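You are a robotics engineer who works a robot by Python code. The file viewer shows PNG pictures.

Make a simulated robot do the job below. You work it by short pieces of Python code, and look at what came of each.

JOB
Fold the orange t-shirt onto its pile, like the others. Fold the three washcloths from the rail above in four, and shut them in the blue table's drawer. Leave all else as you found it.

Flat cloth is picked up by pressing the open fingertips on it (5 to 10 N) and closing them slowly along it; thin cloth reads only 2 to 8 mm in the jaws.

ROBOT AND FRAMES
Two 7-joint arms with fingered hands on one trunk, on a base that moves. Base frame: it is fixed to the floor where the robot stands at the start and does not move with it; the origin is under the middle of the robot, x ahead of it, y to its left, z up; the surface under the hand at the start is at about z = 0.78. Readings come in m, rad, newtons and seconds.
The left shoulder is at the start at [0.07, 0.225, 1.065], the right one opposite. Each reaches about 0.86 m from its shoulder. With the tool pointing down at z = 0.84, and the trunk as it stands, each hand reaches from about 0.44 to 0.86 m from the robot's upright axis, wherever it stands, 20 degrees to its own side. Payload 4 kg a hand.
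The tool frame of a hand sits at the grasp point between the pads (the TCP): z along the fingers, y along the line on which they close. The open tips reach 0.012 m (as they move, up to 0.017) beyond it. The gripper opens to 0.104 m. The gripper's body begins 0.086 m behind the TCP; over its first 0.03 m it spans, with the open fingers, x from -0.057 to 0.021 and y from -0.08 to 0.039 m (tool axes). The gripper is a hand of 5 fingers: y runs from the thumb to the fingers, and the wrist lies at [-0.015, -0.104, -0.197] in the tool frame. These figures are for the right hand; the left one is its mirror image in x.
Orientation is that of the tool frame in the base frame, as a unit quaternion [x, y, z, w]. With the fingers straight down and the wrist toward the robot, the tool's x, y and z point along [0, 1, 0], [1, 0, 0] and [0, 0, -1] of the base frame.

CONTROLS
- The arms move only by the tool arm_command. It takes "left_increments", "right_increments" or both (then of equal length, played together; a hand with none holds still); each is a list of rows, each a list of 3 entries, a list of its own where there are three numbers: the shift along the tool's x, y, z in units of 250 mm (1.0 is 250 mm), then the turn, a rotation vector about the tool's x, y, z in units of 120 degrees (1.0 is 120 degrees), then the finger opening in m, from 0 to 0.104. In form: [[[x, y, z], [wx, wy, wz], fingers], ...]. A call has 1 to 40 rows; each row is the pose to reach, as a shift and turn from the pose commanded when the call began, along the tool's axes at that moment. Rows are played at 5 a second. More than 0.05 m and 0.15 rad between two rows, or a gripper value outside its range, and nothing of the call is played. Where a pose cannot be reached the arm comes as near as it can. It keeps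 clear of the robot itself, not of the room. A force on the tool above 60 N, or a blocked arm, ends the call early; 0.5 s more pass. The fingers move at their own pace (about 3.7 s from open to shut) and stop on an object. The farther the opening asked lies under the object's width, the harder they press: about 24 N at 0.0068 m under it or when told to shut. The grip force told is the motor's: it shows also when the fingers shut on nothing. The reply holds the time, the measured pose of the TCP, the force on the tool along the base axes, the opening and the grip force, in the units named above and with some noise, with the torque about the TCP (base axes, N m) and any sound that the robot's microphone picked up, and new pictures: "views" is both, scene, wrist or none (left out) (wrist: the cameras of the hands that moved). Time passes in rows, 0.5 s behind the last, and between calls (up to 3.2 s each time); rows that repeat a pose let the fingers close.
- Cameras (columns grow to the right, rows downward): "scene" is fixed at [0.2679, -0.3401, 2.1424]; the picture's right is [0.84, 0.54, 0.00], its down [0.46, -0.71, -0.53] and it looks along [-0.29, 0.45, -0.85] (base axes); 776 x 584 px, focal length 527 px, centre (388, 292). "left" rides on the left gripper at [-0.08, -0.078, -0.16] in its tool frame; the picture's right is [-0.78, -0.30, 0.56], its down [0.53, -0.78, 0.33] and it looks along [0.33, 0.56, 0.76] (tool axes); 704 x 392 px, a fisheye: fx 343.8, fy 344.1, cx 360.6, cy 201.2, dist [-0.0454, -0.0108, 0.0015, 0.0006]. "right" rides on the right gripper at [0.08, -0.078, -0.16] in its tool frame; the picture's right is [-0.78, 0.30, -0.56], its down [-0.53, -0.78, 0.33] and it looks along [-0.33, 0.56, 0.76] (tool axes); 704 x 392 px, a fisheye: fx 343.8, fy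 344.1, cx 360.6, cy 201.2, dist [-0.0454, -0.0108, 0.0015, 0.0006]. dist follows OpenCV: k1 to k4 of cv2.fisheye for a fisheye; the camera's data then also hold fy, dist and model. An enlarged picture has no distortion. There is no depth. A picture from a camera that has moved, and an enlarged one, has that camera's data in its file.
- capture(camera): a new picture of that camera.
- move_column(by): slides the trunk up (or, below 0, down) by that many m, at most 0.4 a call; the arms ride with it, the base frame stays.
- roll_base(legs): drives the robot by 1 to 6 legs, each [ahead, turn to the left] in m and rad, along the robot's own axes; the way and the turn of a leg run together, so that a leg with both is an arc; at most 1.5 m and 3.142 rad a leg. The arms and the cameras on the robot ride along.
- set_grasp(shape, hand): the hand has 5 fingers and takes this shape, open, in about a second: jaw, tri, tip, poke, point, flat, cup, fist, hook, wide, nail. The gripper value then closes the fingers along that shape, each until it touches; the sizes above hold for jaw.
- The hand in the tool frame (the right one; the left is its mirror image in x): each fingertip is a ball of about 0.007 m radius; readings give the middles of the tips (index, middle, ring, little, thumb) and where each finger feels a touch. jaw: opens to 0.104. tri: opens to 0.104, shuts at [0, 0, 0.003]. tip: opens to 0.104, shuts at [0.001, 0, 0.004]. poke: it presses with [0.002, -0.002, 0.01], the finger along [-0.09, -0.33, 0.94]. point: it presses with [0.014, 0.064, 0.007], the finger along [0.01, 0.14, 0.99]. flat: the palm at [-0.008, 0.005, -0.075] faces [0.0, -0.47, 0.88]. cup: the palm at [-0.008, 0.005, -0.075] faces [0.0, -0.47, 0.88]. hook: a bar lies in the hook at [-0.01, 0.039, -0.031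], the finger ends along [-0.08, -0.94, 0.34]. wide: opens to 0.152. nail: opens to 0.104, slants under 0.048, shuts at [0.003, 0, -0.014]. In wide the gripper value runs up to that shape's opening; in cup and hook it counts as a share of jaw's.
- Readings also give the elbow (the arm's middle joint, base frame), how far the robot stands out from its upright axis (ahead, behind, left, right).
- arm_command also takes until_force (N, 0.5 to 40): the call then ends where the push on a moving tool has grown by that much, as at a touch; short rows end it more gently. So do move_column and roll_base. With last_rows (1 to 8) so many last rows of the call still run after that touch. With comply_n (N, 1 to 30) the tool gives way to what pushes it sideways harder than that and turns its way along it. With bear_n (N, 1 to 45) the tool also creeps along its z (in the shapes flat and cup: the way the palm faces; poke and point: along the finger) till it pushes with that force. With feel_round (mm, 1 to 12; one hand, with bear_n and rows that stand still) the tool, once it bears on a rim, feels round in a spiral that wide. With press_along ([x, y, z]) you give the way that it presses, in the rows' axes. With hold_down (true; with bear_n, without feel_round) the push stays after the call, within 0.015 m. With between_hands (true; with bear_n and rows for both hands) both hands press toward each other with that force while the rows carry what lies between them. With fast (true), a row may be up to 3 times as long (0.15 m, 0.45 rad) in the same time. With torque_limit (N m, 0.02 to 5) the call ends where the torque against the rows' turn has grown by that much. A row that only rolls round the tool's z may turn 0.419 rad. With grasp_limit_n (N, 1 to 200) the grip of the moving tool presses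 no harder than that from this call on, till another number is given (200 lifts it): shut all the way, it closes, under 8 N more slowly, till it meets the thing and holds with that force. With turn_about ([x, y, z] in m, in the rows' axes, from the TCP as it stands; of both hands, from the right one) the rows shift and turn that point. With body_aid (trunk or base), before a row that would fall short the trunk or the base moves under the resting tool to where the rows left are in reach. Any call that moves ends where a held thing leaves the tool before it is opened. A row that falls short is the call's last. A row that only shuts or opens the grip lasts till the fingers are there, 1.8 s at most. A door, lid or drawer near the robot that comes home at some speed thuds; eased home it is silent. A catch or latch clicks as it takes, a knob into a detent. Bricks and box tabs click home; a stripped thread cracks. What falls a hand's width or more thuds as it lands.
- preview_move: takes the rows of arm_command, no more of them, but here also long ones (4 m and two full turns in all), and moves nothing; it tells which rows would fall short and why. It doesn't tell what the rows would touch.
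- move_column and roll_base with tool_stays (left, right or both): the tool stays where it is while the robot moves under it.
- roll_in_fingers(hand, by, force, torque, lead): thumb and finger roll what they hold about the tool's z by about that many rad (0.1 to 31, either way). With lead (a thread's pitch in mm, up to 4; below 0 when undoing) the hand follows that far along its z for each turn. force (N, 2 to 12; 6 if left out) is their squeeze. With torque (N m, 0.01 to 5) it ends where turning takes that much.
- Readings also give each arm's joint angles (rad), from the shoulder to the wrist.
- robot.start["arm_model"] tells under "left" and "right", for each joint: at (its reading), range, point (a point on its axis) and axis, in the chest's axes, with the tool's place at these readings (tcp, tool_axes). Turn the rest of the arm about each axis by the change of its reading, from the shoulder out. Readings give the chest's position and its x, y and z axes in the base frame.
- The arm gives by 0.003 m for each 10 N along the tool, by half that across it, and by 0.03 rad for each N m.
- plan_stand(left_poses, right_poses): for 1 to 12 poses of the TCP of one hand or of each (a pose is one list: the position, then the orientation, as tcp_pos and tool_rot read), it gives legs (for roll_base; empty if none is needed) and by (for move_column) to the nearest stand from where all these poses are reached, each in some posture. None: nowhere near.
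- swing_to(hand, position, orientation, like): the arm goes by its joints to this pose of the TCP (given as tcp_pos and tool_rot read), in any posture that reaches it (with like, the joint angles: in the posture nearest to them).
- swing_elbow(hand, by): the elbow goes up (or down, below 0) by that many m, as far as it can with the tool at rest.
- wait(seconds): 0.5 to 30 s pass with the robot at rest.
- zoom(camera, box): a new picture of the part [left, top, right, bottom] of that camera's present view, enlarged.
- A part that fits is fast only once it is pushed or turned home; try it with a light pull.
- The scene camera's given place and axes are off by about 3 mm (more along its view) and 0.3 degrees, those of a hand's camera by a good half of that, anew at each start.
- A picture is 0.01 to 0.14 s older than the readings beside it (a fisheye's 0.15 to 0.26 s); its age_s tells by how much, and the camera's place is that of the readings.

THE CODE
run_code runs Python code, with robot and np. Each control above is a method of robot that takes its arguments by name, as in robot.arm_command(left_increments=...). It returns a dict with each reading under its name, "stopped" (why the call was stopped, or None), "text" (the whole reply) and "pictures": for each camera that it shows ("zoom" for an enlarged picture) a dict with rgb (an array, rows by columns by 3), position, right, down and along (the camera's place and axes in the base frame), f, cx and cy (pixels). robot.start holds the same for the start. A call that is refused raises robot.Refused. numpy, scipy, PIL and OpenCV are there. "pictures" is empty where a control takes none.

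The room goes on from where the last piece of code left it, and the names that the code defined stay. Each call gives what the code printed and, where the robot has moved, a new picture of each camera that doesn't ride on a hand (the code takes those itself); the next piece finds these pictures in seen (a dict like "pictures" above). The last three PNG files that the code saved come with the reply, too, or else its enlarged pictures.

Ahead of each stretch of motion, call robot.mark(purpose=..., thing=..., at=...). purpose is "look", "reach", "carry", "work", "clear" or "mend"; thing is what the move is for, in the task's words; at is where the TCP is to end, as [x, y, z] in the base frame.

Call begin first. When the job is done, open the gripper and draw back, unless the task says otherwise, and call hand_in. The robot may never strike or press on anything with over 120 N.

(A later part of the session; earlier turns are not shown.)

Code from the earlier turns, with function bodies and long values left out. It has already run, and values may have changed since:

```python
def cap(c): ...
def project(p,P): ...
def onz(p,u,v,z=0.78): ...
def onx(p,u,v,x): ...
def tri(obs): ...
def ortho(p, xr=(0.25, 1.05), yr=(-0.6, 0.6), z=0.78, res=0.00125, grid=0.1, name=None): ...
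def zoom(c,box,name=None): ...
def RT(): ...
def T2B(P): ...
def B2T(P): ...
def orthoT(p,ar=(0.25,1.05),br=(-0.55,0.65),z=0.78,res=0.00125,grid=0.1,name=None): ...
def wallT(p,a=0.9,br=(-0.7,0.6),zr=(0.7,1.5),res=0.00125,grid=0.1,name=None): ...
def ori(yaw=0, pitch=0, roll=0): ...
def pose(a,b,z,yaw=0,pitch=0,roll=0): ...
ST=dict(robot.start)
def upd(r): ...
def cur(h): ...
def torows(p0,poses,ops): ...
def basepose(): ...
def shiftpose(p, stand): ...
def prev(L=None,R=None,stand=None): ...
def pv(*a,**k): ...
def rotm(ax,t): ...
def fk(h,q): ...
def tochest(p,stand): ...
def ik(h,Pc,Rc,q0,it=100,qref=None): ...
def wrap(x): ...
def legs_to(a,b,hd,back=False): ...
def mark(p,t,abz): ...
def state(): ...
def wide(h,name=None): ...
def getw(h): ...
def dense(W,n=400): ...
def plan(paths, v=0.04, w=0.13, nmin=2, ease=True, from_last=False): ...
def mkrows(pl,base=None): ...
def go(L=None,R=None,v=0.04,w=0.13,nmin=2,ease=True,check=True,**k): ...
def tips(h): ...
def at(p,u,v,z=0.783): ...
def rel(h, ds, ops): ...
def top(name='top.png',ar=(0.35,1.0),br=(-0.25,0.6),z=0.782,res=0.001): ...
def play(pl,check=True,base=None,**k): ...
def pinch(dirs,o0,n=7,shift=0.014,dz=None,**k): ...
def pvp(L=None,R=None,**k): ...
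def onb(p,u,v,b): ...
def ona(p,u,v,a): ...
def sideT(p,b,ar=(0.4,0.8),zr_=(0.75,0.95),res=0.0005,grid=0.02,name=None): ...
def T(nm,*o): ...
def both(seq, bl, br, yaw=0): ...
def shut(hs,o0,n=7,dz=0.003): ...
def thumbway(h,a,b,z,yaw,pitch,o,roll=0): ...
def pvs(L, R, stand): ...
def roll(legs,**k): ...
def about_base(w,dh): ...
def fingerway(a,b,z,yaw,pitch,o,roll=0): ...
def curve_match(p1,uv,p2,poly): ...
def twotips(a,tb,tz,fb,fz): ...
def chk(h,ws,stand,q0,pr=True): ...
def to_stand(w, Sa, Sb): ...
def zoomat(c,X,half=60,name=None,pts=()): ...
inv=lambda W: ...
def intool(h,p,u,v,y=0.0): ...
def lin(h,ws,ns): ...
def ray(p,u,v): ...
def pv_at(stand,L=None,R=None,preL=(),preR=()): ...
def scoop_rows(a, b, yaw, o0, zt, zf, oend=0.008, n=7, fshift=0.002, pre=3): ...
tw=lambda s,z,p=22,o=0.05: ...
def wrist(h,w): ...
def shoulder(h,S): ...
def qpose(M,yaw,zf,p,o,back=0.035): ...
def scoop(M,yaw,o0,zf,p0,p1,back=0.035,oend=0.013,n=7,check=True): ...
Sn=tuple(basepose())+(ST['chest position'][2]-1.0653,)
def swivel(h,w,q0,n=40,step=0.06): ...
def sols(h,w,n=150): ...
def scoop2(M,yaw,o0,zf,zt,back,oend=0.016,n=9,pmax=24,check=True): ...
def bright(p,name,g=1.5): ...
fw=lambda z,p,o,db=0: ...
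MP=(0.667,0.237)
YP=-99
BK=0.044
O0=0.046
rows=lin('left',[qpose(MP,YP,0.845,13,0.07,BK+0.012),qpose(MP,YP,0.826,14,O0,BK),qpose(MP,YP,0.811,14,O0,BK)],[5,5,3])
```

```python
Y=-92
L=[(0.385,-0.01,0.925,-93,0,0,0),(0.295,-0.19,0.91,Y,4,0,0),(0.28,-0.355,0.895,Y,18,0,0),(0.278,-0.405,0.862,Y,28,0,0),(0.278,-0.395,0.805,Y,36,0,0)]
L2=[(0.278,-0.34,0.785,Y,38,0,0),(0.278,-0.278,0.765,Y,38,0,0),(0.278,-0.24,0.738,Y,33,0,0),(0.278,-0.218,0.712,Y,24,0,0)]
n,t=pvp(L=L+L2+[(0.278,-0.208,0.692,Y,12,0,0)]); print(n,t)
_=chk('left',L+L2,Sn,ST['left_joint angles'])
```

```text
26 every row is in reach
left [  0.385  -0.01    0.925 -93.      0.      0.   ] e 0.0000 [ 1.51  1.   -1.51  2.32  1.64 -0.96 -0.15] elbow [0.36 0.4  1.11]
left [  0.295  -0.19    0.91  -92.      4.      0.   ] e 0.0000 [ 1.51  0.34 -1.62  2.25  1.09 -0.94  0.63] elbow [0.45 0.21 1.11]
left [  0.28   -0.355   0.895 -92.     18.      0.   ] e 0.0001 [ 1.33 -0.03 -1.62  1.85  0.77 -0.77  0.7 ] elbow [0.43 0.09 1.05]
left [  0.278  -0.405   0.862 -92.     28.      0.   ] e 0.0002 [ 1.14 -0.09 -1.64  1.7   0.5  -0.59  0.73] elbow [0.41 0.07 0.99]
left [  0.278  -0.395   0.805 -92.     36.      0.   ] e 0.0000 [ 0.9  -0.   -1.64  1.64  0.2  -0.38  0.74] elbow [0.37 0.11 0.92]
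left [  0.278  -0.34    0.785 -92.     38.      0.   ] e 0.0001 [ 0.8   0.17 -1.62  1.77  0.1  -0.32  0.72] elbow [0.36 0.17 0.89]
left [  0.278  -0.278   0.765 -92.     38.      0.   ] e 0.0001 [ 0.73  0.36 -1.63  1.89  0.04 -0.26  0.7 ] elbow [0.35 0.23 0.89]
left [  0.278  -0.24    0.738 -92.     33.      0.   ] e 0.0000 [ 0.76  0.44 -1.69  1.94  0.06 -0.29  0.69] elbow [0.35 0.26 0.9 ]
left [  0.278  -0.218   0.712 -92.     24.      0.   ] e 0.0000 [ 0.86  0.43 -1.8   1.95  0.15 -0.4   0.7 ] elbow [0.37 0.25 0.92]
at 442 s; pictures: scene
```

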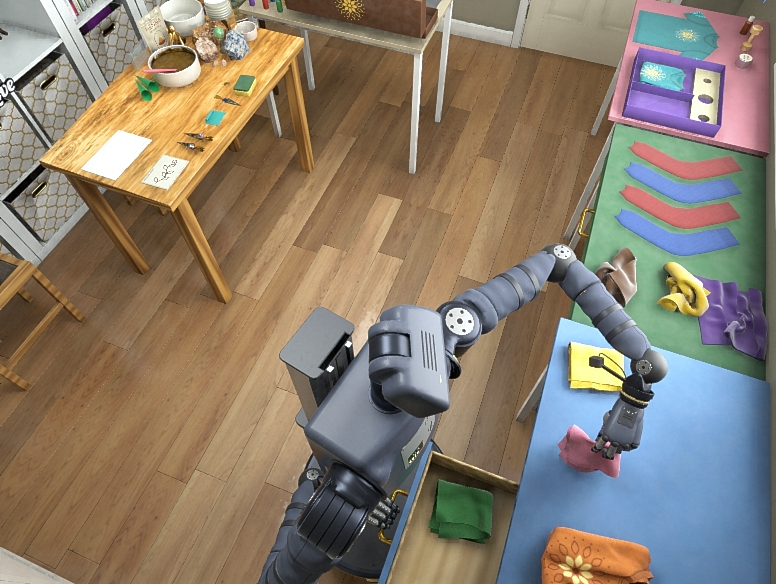

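```python
pl1=plan({'left':L},v=0.038)
go(L=L[:2],v=0.038); print(ST['left_opening'])
if ST['left_opening']>0.0035:
    go(L=L[2:]+L2,v=0.026); state()
kd=bright(zoom('left',[200,40,550,390],None),'l.png',1.2); bright(zoom('scene',[400,480,530,584],None),'s.png',1.2)
```

```text
0.0047
left abz [ 0.2779 -0.2178  0.7126] y [-0.04 -0.91  0.41] z [-0.02 -0.41 -0.91] open 0.004 grip 24.1 F [-0.2  0.7  0.4] q [0.806, 0.45, -1.744, 1.96, 0.22, -0.408, 0.583] elbow [0.37 0.25 0.91]
right abz [ 0.1182 -0.1492  0.6899] y [0.57 0.01 0.82] z [ 0.82 -0.01 -0.57] open 0.0 grip 23.9 F [ 2.7  1.9 -1.6] q [-0.206, 0.642, -1.805, 1.728, -1.913, -1.731, 1.962] elbow [-0.05 -0.44  0.86]
base [  0.014  -0.033 -10.655] chest z 1.126 stopped None t 449.5
at 449 s; pictures: scene, l.png, s.png
```

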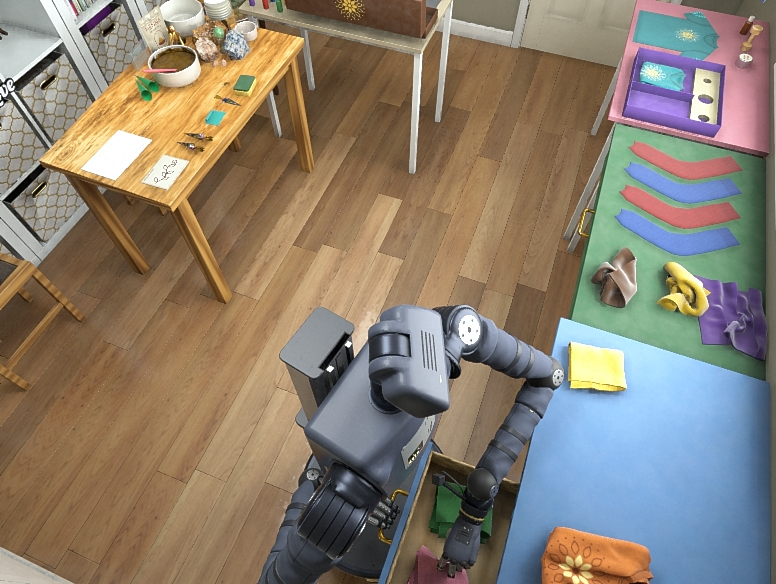

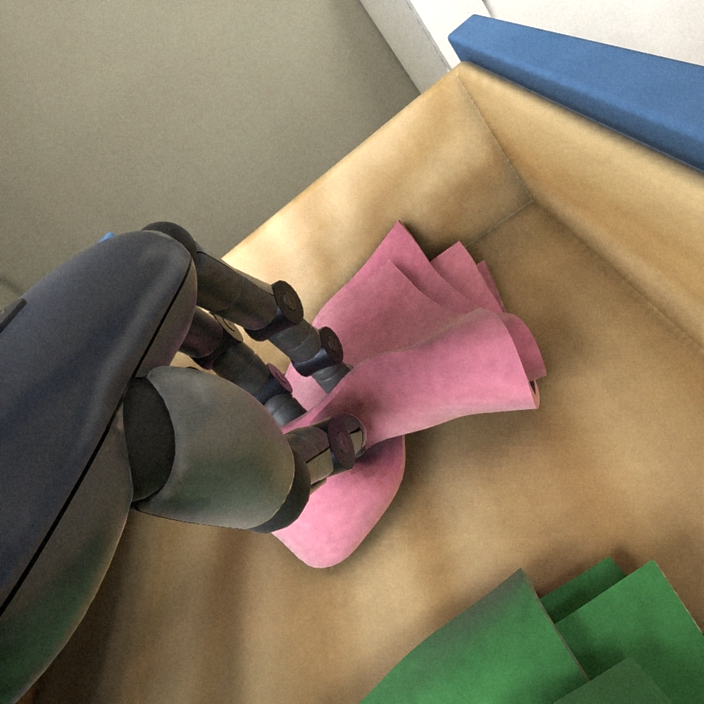

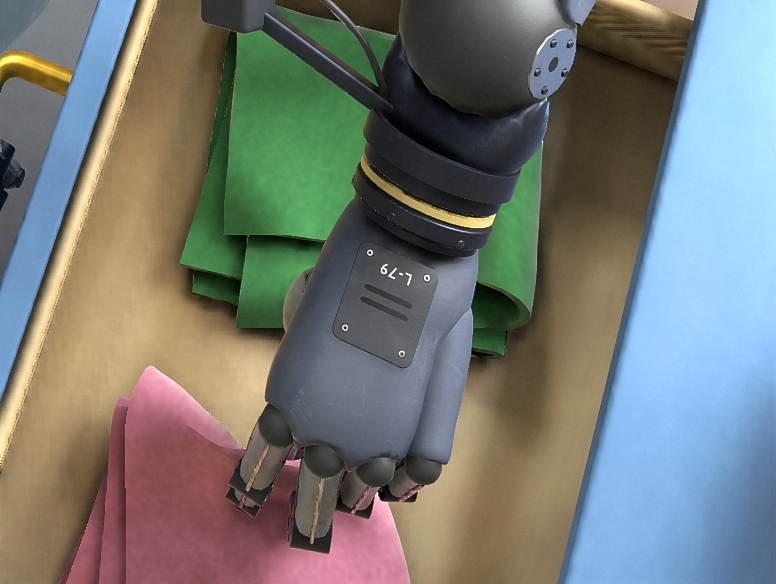

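```python
go(L=[(0.277,-0.205,0.704,Y,18,0,0),(0.276,-0.198,0.692,Y,12,0,0)],v=0.01); state()
kd=bright(zoom('left',[220,90,520,390],None),'l.png',1.4); bright(zoom('scene',[400,500,500,584],None),'s.png',1.2); print(tips('left'))
```

```text
left abz [ 0.2762 -0.1995  0.6954] y [-0.04 -0.98  0.21] z [-0.01 -0.21 -0.98] open 0.0043 grip 23.7 F [ 0.3 -1.8  5.7] q [0.923, 0.393, -1.833, 1.977, 0.375, -0.606, 0.572] elbow [0.39 0.23 0.93]
right abz [ 0.1181 -0.1493  0.6899] y [0.57 0.01 0.82] z [ 0.82 -0.01 -0.57] open 0.0 grip 23.4 F [ 2.9  2.3 -1.6] q [-0.206, 0.642, -1.805, 1.728, -1.913, -1.731, 1.963] elbow [-0.05 -0.44  0.86]
base [  0.014  -0.033 -10.655] chest z 1.1261 stopped None t 450.7
[[ 0.2674 -0.2123  0.693 ]
 [ 0.2892 -0.2064  0.6927]
 [ 0.3017 -0.1828  0.7577]
 [ 0.314  -0.1809  0.7636]
 [ 0.2727 -0.1921  0.6918]]
at 451 s; pictures: scene, l.png, s.png
```

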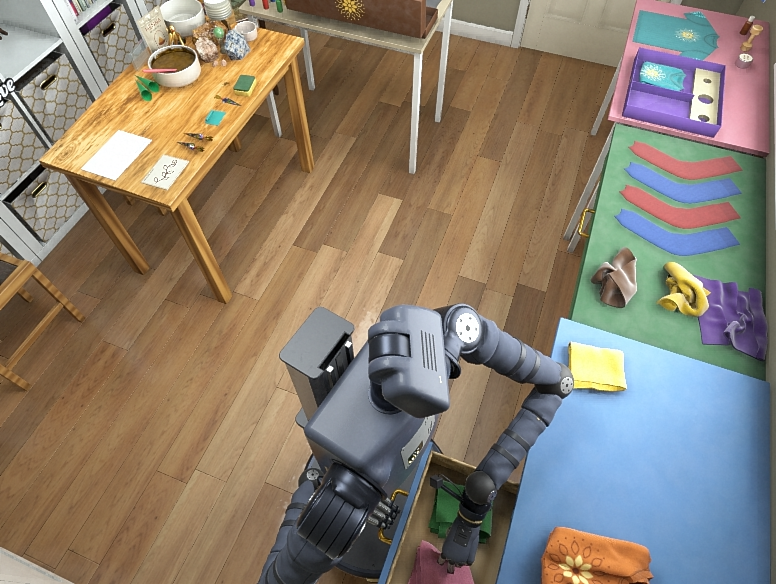

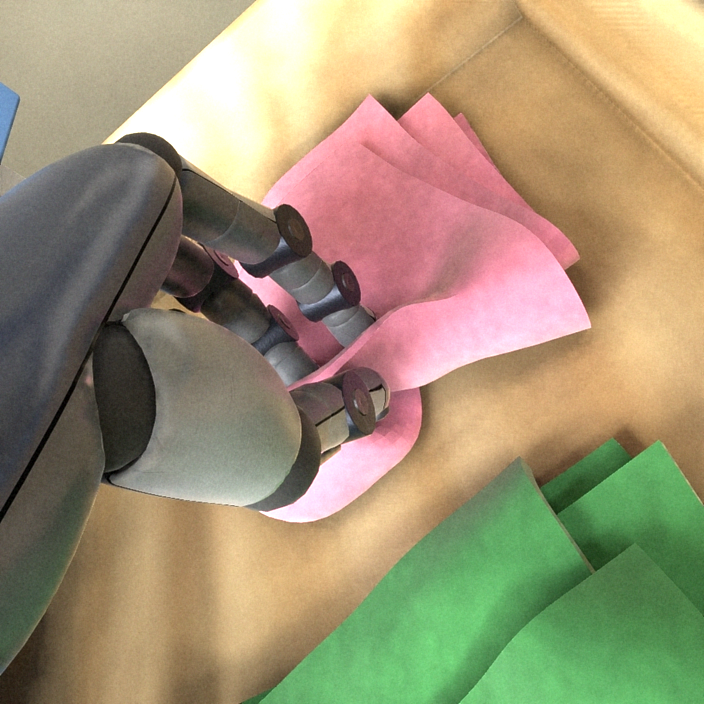

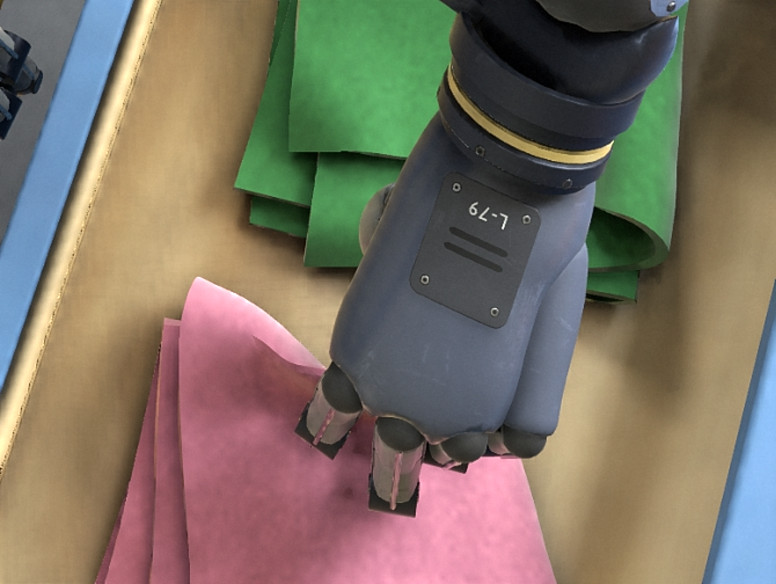

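```python
fw=lambda z,p,o,db=0: fingerway(0.2755,-0.209+db,z,Y,p,o)
mark('clear','pink washcloth',(0.28,-0.17,0.77))
rows=lin('left',[fw(0.695,8,0.02),fw(0.696,2,0.042),fw(0.716,0,0.046),fw(0.76,0,0.046,0.008)],[3,3,2,2])
play({'left':rows}); state()
kd=bright(zoom('left',[200,40,550,390],None),'l.png',1.3); bright(zoom('scene',[400,470,530,584],None),'s.png',1.2)
```

```text
left abz [ 0.2766 -0.17    0.7609] y [-0.03 -1.   -0.01] z [ 0.    0.01 -1.  ] open 0.0477 grip 0.1 F [-0.1  0.4 -0.7] q [1.159, 0.347, -1.815, 2.162, 0.684, -0.932, 0.606] elbow [0.43 0.21 1.  ]
right abz [ 0.1182 -0.1493  0.6899] y [0.57 0.01 0.82] z [ 0.82 -0.01 -0.57] open 0.0 grip 23.9 F [ 2.6  1.8 -1.5] q [-0.206, 0.642, -1.805, 1.726, -1.913, -1.733, 1.963] elbow [-0.05 -0.44  0.86]
base [  0.014  -0.033 -10.655] chest z 1.1263 stopped None t 453.1
at 453 s; pictures: scene, l.png, s.png
```

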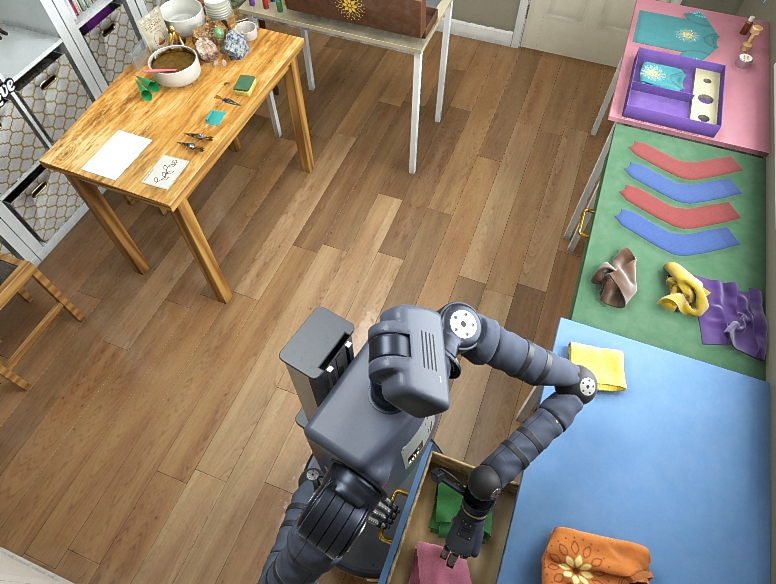

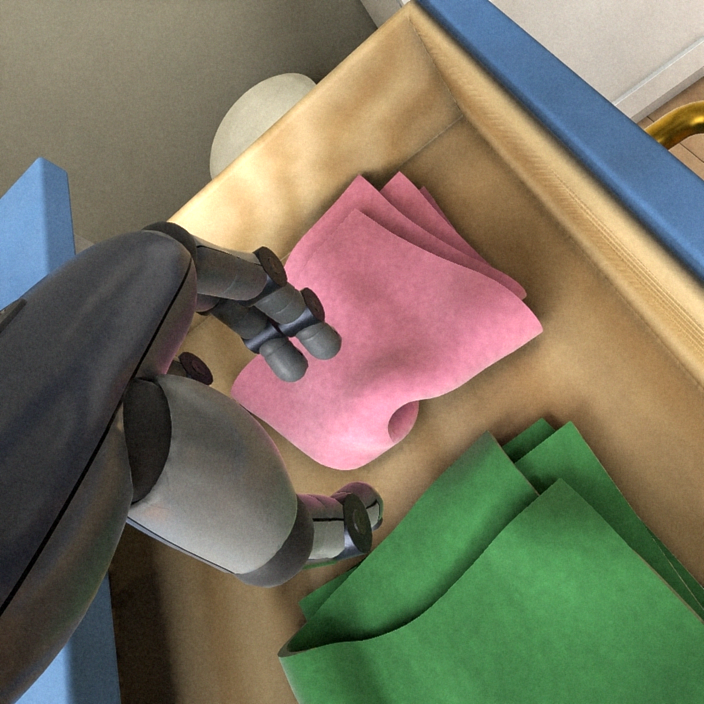

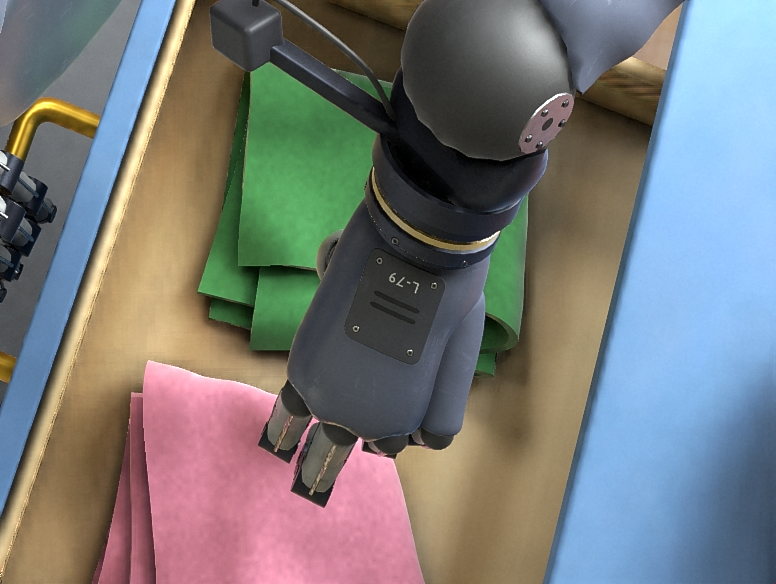

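```python
for nm,uv in(('pucker',(400,420)),('crest',(385,390)),('farleft',(345,468)),('far',(300,450)),('far2',(235,392)),('nearleft',(542,328)),('mid',(470,380)),('L3',(360,175))): print(nm,at(kd,*uv,0.675),at(kd,*uv,0.69))
bright(zoom('left',[330,180,470,320],None),'l.png',1.4)
for yaw in (-150,-165):
    print(yaw,pvp(L=[(0.285,-0.195,0.74,yaw,-5,0,0.03),(0.285,-0.2,0.69,yaw,-5,0,0.03)]))
    _=chk('left',[(0.285,-0.2,0.69,yaw,-5,0,0.03)],Sn,ST['left_joint angles'])
```

```text
pucker [ 0.2803 -0.1866  0.675 ] [ 0.2753 -0.1808  0.69  ]
crest [ 0.2807 -0.205   0.675 ] [ 0.2757 -0.198   0.69  ]
farleft [ 0.3189 -0.1797  0.675 ] [ 0.3116 -0.1743  0.69  ]
far [ 0.3411 -0.2018  0.675 ] [ 0.3324 -0.195   0.69  ]
far2 [ 0.3726 -0.2594  0.675 ] [ 0.362  -0.2491  0.69  ]
nearleft [ 0.199  -0.1892  0.675 ] [ 0.199  -0.1832  0.69  ]
mid [ 0.2396 -0.1856  0.675 ] [ 0.2371 -0.1799  0.69  ]
L3 [ 0.2341 -0.3407  0.675 ] [ 0.2319 -0.3255  0.69  ]
-150 (11, 'every row is in reach')
left [   0.285   -0.2      0.69  -150.      -5.       0.   ] e 0.0000 [ 1.41 -0.04 -2.14  1.58  1.97 -0.67 -1.12] elbow [0.44 0.08 1.06]
-165 (13, 'every row is in reach')
left [   0.285   -0.2      0.69  -165.      -5.       0.   ] e 0.0000 [ 1.36 -0.08 -2.08  1.49  2.02 -0.86 -1.4 ] elbow [0.43 0.07 1.05]
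at 453 s; pictures: scene, l.png
```

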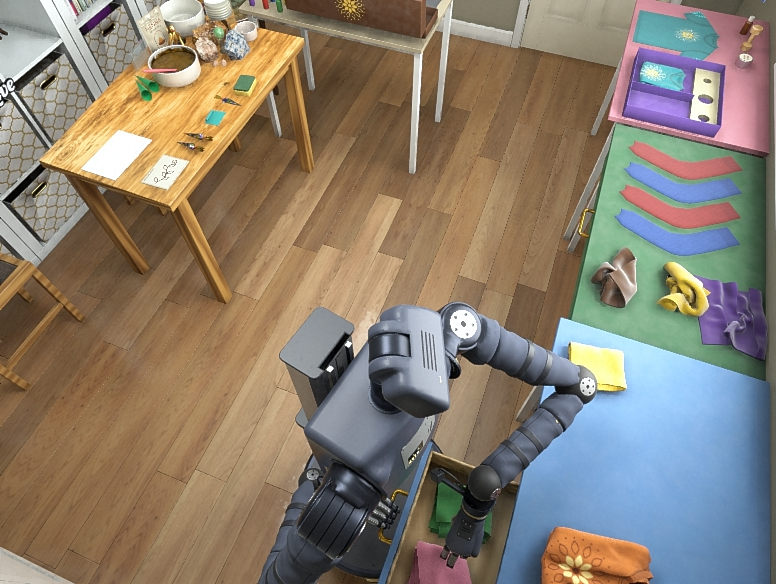

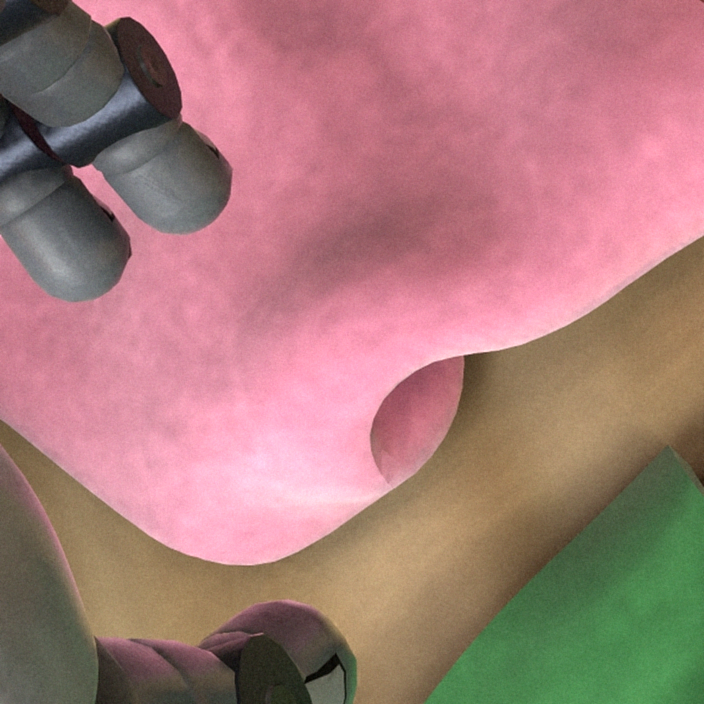

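```python
mark('work','pink washcloth',(0.288,-0.21,0.691))
go(L=[(0.28,-0.195,0.745,-135,-1,0,0.044),(0.283,-0.21,0.705,-168,-1,0,0.042)],v=0.03)
go(L=[(0.283,-0.21,0.682,-168,-1,0,0.042)],v=0.004,ease=False,until_force=5); state(); print(tips('left'))
z0=getw('left')[2]-0.0008
play({'left':lin('left',[(0.283,-0.21,z0,-168,-1,0,0.045),(0.289,-0.208,z0,-168,-1,0,0.07),(0.289,-0.208,z0,-168,-1,0,0.07)],[1,5,1])},check=False); state()
bright(zoom('left',[200,40,550,390],None),'l0.png',1.3)
mark('clear','pink washcloth',(0.285,-0.17,0.77))
go(L=[(0.288,-0.208,0.725,-165,-1,0,0.07),(0.285,-0.17,0.775,-120,-1,0,0.06)],v=0.03); state()
kd=bright(zoom('left',[200,40,550,390],None),'l.png',1.3); bright(zoom('scene',[400,470,530,584],None),'s.png',1.2)
```

```text
STOPPED: stopped in row 5 (left hand): the force on the tool changed by as much as was asked; the commanded pose now lies on the row's line, as far along as the tool got
left abz [ 0.2838 -0.2106  0.694 ] y [-0.98 -0.21 -0.02] z [ 0.02  0.   -1.  ] open 0.04 grip 0.1 F [0.2 1.2 2.2] q [1.15, -0.021, -1.82, 1.414, 1.826, -1.124, -1.438] elbow [0.42 0.09 0.99]
right abz [ 0.1185 -0.1492  0.6895] y [0.57 0.01 0.82] z [ 0.82 -0.01 -0.57] open 0.0 grip 24.0 F [ 1.4  1.5 -2. ] q [-0.206, 0.641, -1.803, 1.724, -1.911, -1.731, 1.963] elbow [-0.05 -0.44  0.86]
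base [  0.014  -0.033 -10.655] chest z 1.1263 stopped stopped in row 5 (left hand): the force on the tool changed by as much as was asked; the commanded pose now lies on the row's line, as far along as the tool got t 457.4
[[ 0.2545 -0.2075  0.6888]
 [ 0.2586 -0.2247  0.6894]
 [ 0.2952 -0.2339  0.7489]
 [ 0.2978 -0.2439  0.7564]
 [ 0.3124 -0.2054  0.6908]]
left abz [ 0.2881 -0.2078  0.6932] y [-0.98 -0.21 -0.02] z [ 0.02  0.   -1.  ] open 0.0719 grip 0.0 F [-2.5  0.   1.8] q [1.147, -0.01, -1.817, 1.41, 1.829, -1.131, -1.454] elbow [0.42 0.09 0.99]
right abz [ 0.1185 -0.1492  0.6895] y [0.57 0.01 0.82] z [ 0.82 -0.01 -0.57] open 0.0 grip 23.9 F [ 1.6  1.8 -2. ] q [-0.206, 0.641, -1.803, 1.724, -1.911, -1.731, 1.963] elbow [-0.05 -0.44  0.86]
base [  0.014  -0.033 -10.655] chest z 1.1263 stopped None t 459.3
left abz [ 0.2853 -0.17    0.7742] y [-0.49 -0.87 -0.02] z [ 0.01  0.01 -1.  ] open 0.0595 grip 0.2 F [ 0.2 -0.  -1. ] q [1.33, 0.314, -1.85, 2.019, 1.307, -0.738, -0.176] elbow [0.45 0.2  1.05]
right abz [ 0.1186 -0.1492  0.6895] y [0.57 0.01 0.82] z [ 0.82 -0.01 -0.57] open 0.0 grip 24.1 F [ 1.6  1.8 -1.9] q [-0.206, 0.641, -1.803, 1.726, -1.911, -1.731, 1.963] elbow [-0.05 -0.44  0.86]
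base [  0.014  -0.033 -10.655] chest z 1.1261 stopped None t 461.6
at 462 s; pictures: scene, l0.png, l.png, s.png
```

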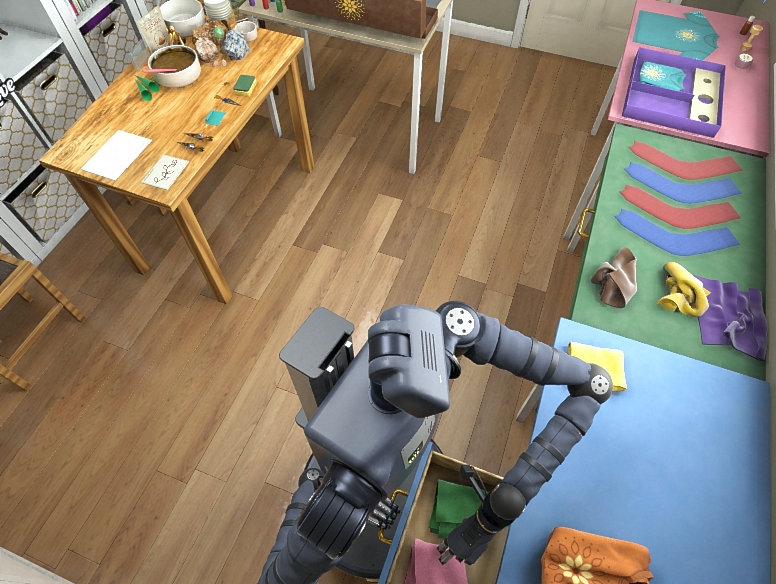

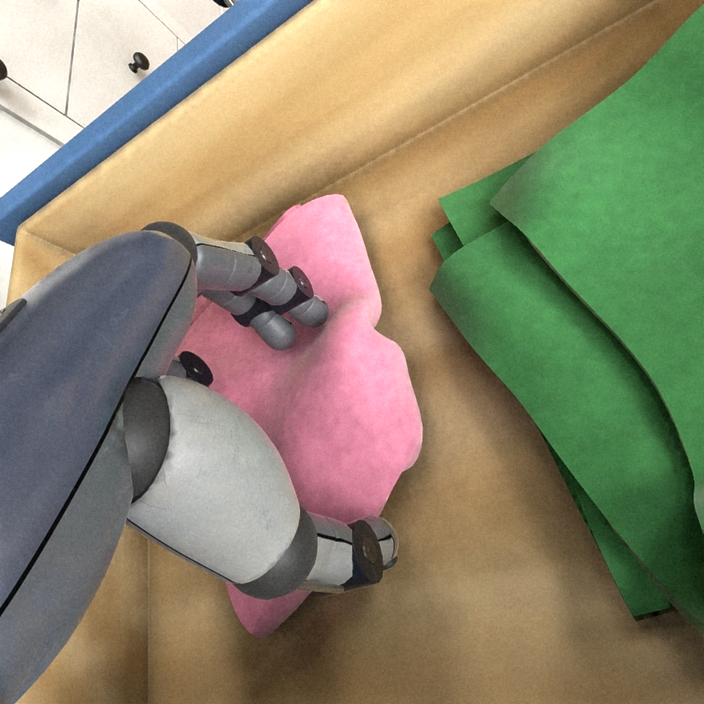

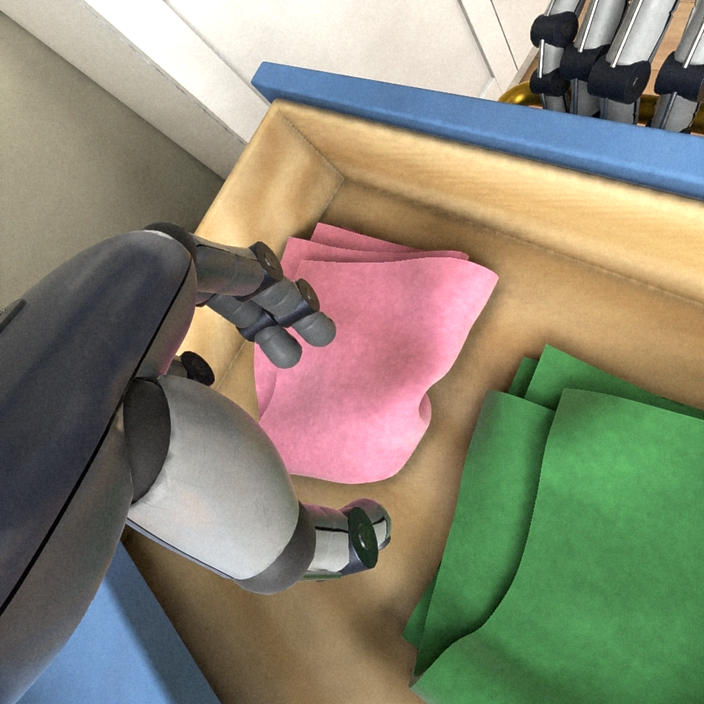

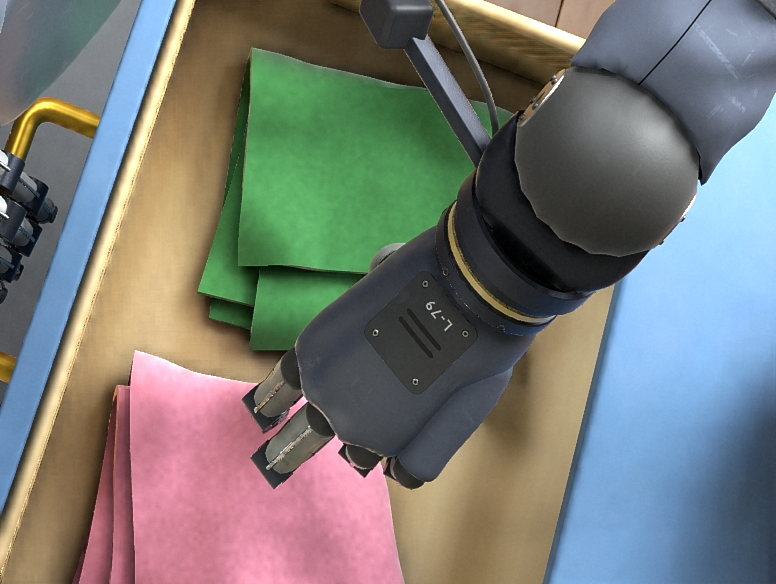

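```python
for nm,uv in(('nearleft',(498,275)),('dimple',(424,408)),('e1',(430,430)),('e2',(400,470)),('e3',(360,484)),('e4',(290,472)),('L2',(318,224)),('L3',(289,238)),('L4',(300,262))): print(nm,at(kd,*uv,0.675),at(kd,*uv,0.69))
kz=bright(zoom('left',[320,190,450,320],None),'l.png',1.3)
ks=bright(zoom('scene',[405,530,480,584],None),'s.png',1.2)
bright(wide('right'),'r.png',1.2)
```

```text
nearleft [ 0.1903 -0.1885  0.675 ] [ 0.1938 -0.1813  0.69  ]
dimple [ 0.2702 -0.1843  0.675 ] [ 0.2692 -0.1774  0.69  ]
e1 [ 0.2778 -0.1752  0.675 ] [ 0.2764 -0.1688  0.69  ]
e2 [ 0.3038 -0.1775  0.675 ] [ 0.3009 -0.171   0.69  ]
e3 [ 0.3233 -0.1924  0.675 ] [ 0.3192 -0.1851  0.69  ]
e4 [ 0.3456 -0.2343  0.675 ] [ 0.3402 -0.2246  0.69  ]
L2 [ 0.206  -0.3208  0.675 ] [ 0.2087 -0.3061  0.69  ]
L3 [ 0.2237 -0.3381  0.675 ] [ 0.2254 -0.3224  0.69  ]
L4 [ 0.2348 -0.3166  0.675 ] [ 0.2358 -0.3021  0.69  ]
at 462 s; pictures: l.png, s.png, r.png
```

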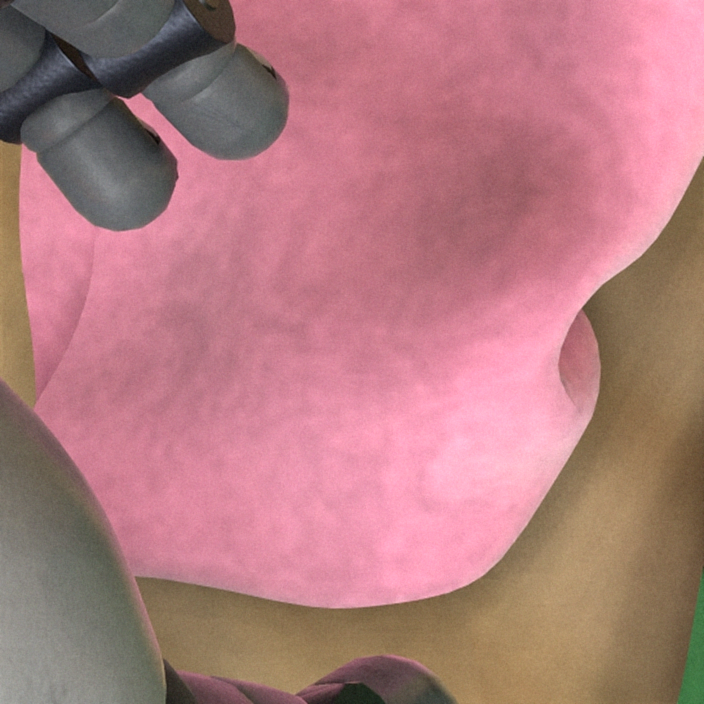

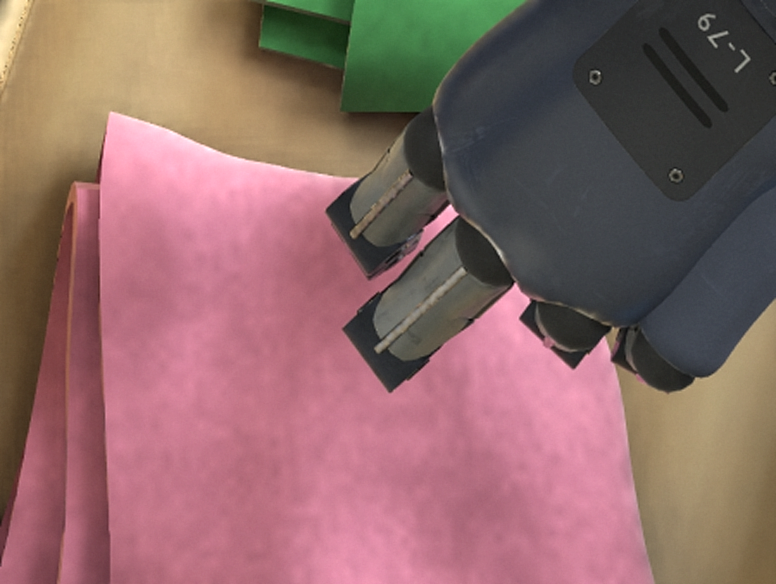

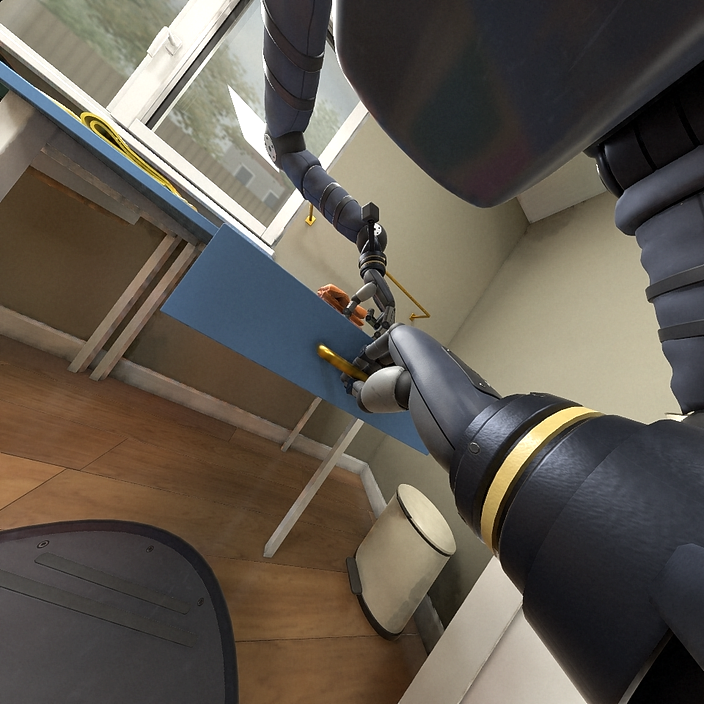

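```python
mark('mend','pink washcloth',(0.287,-0.199,0.689))
go(L=[(0.277,-0.195,0.735,-155,2,0,0.04),(0.2735,-0.2025,0.70,-170,3,0,0.035)],v=0.03)
go(L=[(0.2735,-0.2025,0.682,-170,3,0,0.035)],v=0.004,ease=False,until_force=9); state(); print(tips('left'))
bright(zoom('left',[260,120,500,360],None),'l0.png',1.3)
```

```text
STOPPED: stopped in row 5 (left hand): the force on the tool changed by as much as was asked; the commanded pose now lies on the row's line, as far along as the tool got
left abz [ 0.2728 -0.2031  0.6928] y [-0.98 -0.17  0.05] z [-0.05 -0.02 -1.  ] open 0.036 grip 0.0 F [ 0.4 -0.1  4.9] q [1.121, 0.002, -1.81, 1.412, 1.878, -1.143, -1.517] elbow [0.41 0.1  0.98]
right abz [ 0.1188 -0.149   0.6891] y [0.57 0.01 0.82] z [ 0.82 -0.01 -0.57] open 0.0 grip 24.5 F [ 1.6  1.3 -1.9] q [-0.204, 0.641, -1.803, 1.723, -1.909, -1.731, 1.967] elbow [-0.05 -0.44  0.86]
base [  0.014  -0.033 -10.655] chest z 1.1268 stopped stopped in row 5 (left hand): the force on the tool changed by as much as was asked; the commanded pose now lies on the row's line, as far along as the tool got t 465.3
[[ 0.2471 -0.1987  0.6895]
 [ 0.2502 -0.2155  0.6907]
 [ 0.2869 -0.2256  0.7483]
 [ 0.2897 -0.2374  0.7546]
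 [ 0.2991 -0.1981  0.689 ]]
at 465 s; pictures: scene, l0.png
```

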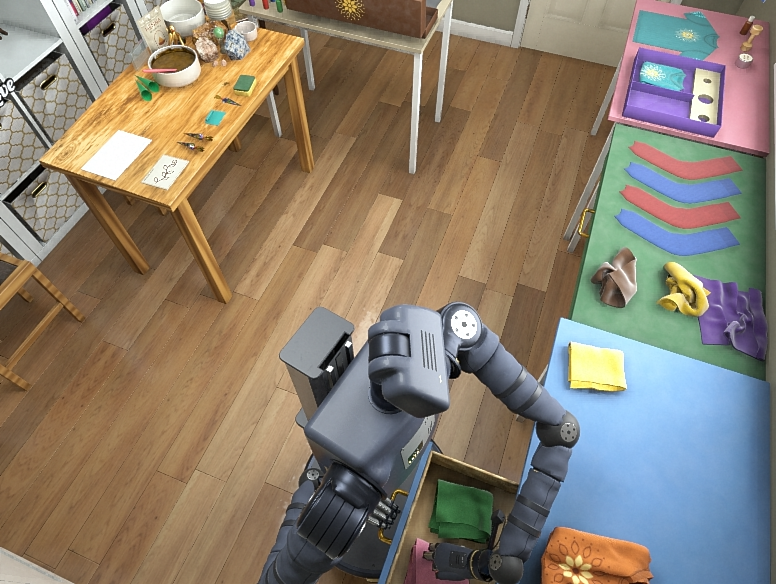

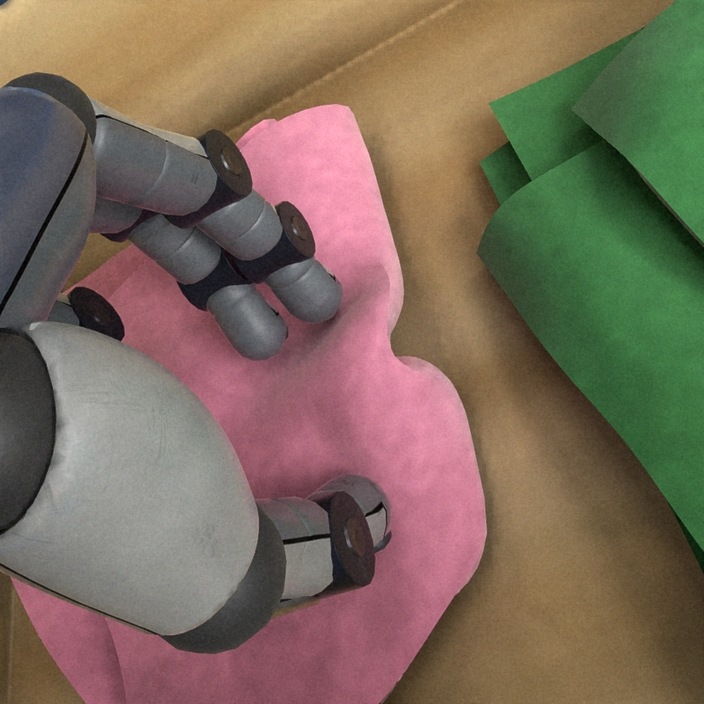

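```python
z0=0.6908
play({'left':lin('left',[(0.2735,-0.2025,z0,-170,3.5,0,0.038),(0.2865,-0.2002,z0+0.0003,-170,3,0,0.064),(0.2865,-0.2002,z0+0.0003,-170,3,0,0.064)],[1,6,1])},check=False); state(); print(tips('left'))
bright(zoom('left',[260,120,500,360],None),'l0.png',1.3)
```

```text
left abz [ 0.2862 -0.1992  0.6897] y [-0.98 -0.17  0.05] z [-0.05 -0.01 -1.  ] open 0.0645 grip 0.1 F [-1.9  1.1  2.3] q [1.117, 0.009, -1.799, 1.377, 1.888, -1.171, -1.552] elbow [0.41 0.1  0.98]
right abz [ 0.1188 -0.1491  0.6891] y [0.57 0.01 0.82] z [ 0.82 -0.01 -0.57] open 0.0 grip 24.1 F [ 1.5  1.7 -2. ] q [-0.204, 0.639, -1.803, 1.723, -1.909, -1.731, 1.967] elbow [-0.05 -0.44  0.86]
base [  0.014  -0.033 -10.655] chest z 1.1269 stopped None t 467.4
[[ 0.2457 -0.1981  0.688 ]
 [ 0.2483 -0.2144  0.6878]
 [ 0.3003 -0.2222  0.745 ]
 [ 0.303  -0.234   0.7512]
 [ 0.3251 -0.1928  0.6851]]
at 467 s; pictures: scene, l0.png
```

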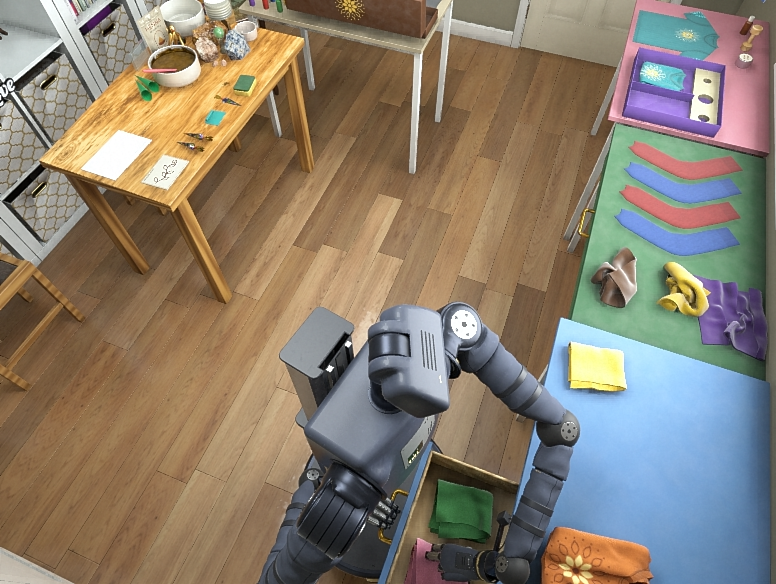

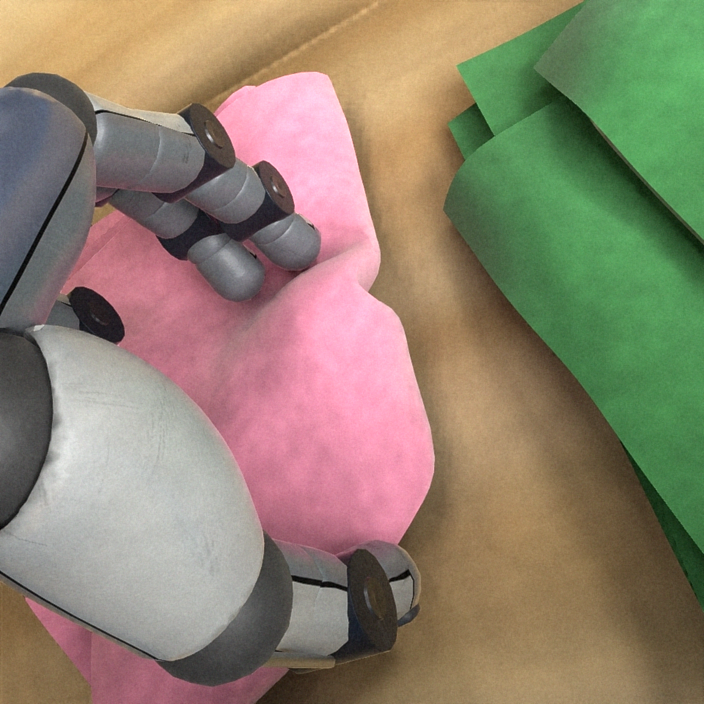

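```python
MY=(0.506,0.455); YY=-82
Lw=[(0.286,-0.198,0.725,-166,2,0,0.064),(0.29,-0.15,0.80,-125,0,0,0.06),(0.40,0.03,0.875,-98,0,0,0.052),(0.48,0.28,0.875,-86,8,0,0.048),qpose(MY,YY,0.85,13,0.046,0.044)]
n,t=pvp(L=Lw+[qpose(MY,YY,0.802,14,0.046,0.044),qpose(MY,YY,0.801,24,0.016,0.044)]); print(n,t)
if 'every' in t:
    mark('reach','yellow washcloth',qpose(MY,YY,0.802,14,0.046,0.044)[:3])
    go(L=Lw); state()
    ky=zoom('left',[250,90,550,390],'l.png'); bright(zoom('scene',[400,470,530,584],None),'s.png',1.2); top('t0.png',ar=(0.38,0.7),br=(0.2,0.55),z=0.792,res=0.0005)
```

```text
28 every row is in reach
left abz [0.5079 0.4411 0.8487] y [ 0.13 -0.97  0.22] z [ 0.03 -0.22 -0.98] open 0.0468 grip 0.1 F [ 0.7 -1.3  0.4] q [1.318, 1.518, -1.681, 1.08, 2.602, -1.463, -1.908] elbow [0.22 0.49 1.11]
right abz [ 0.1188 -0.1491  0.6891] y [0.57 0.01 0.82] z [ 0.82 -0.01 -0.57] open 0.0 grip 23.9 F [ 1.6  1.4 -1.3] q [-0.204, 0.642, -1.803, 1.726, -1.911, -1.731, 1.963] elbow [-0.05 -0.44  0.86]
base [  0.014  -0.033 -10.655] chest z 1.1257 stopped None t 472.9
at 473 s; pictures: scene, l.png, s.png, t0.png
```

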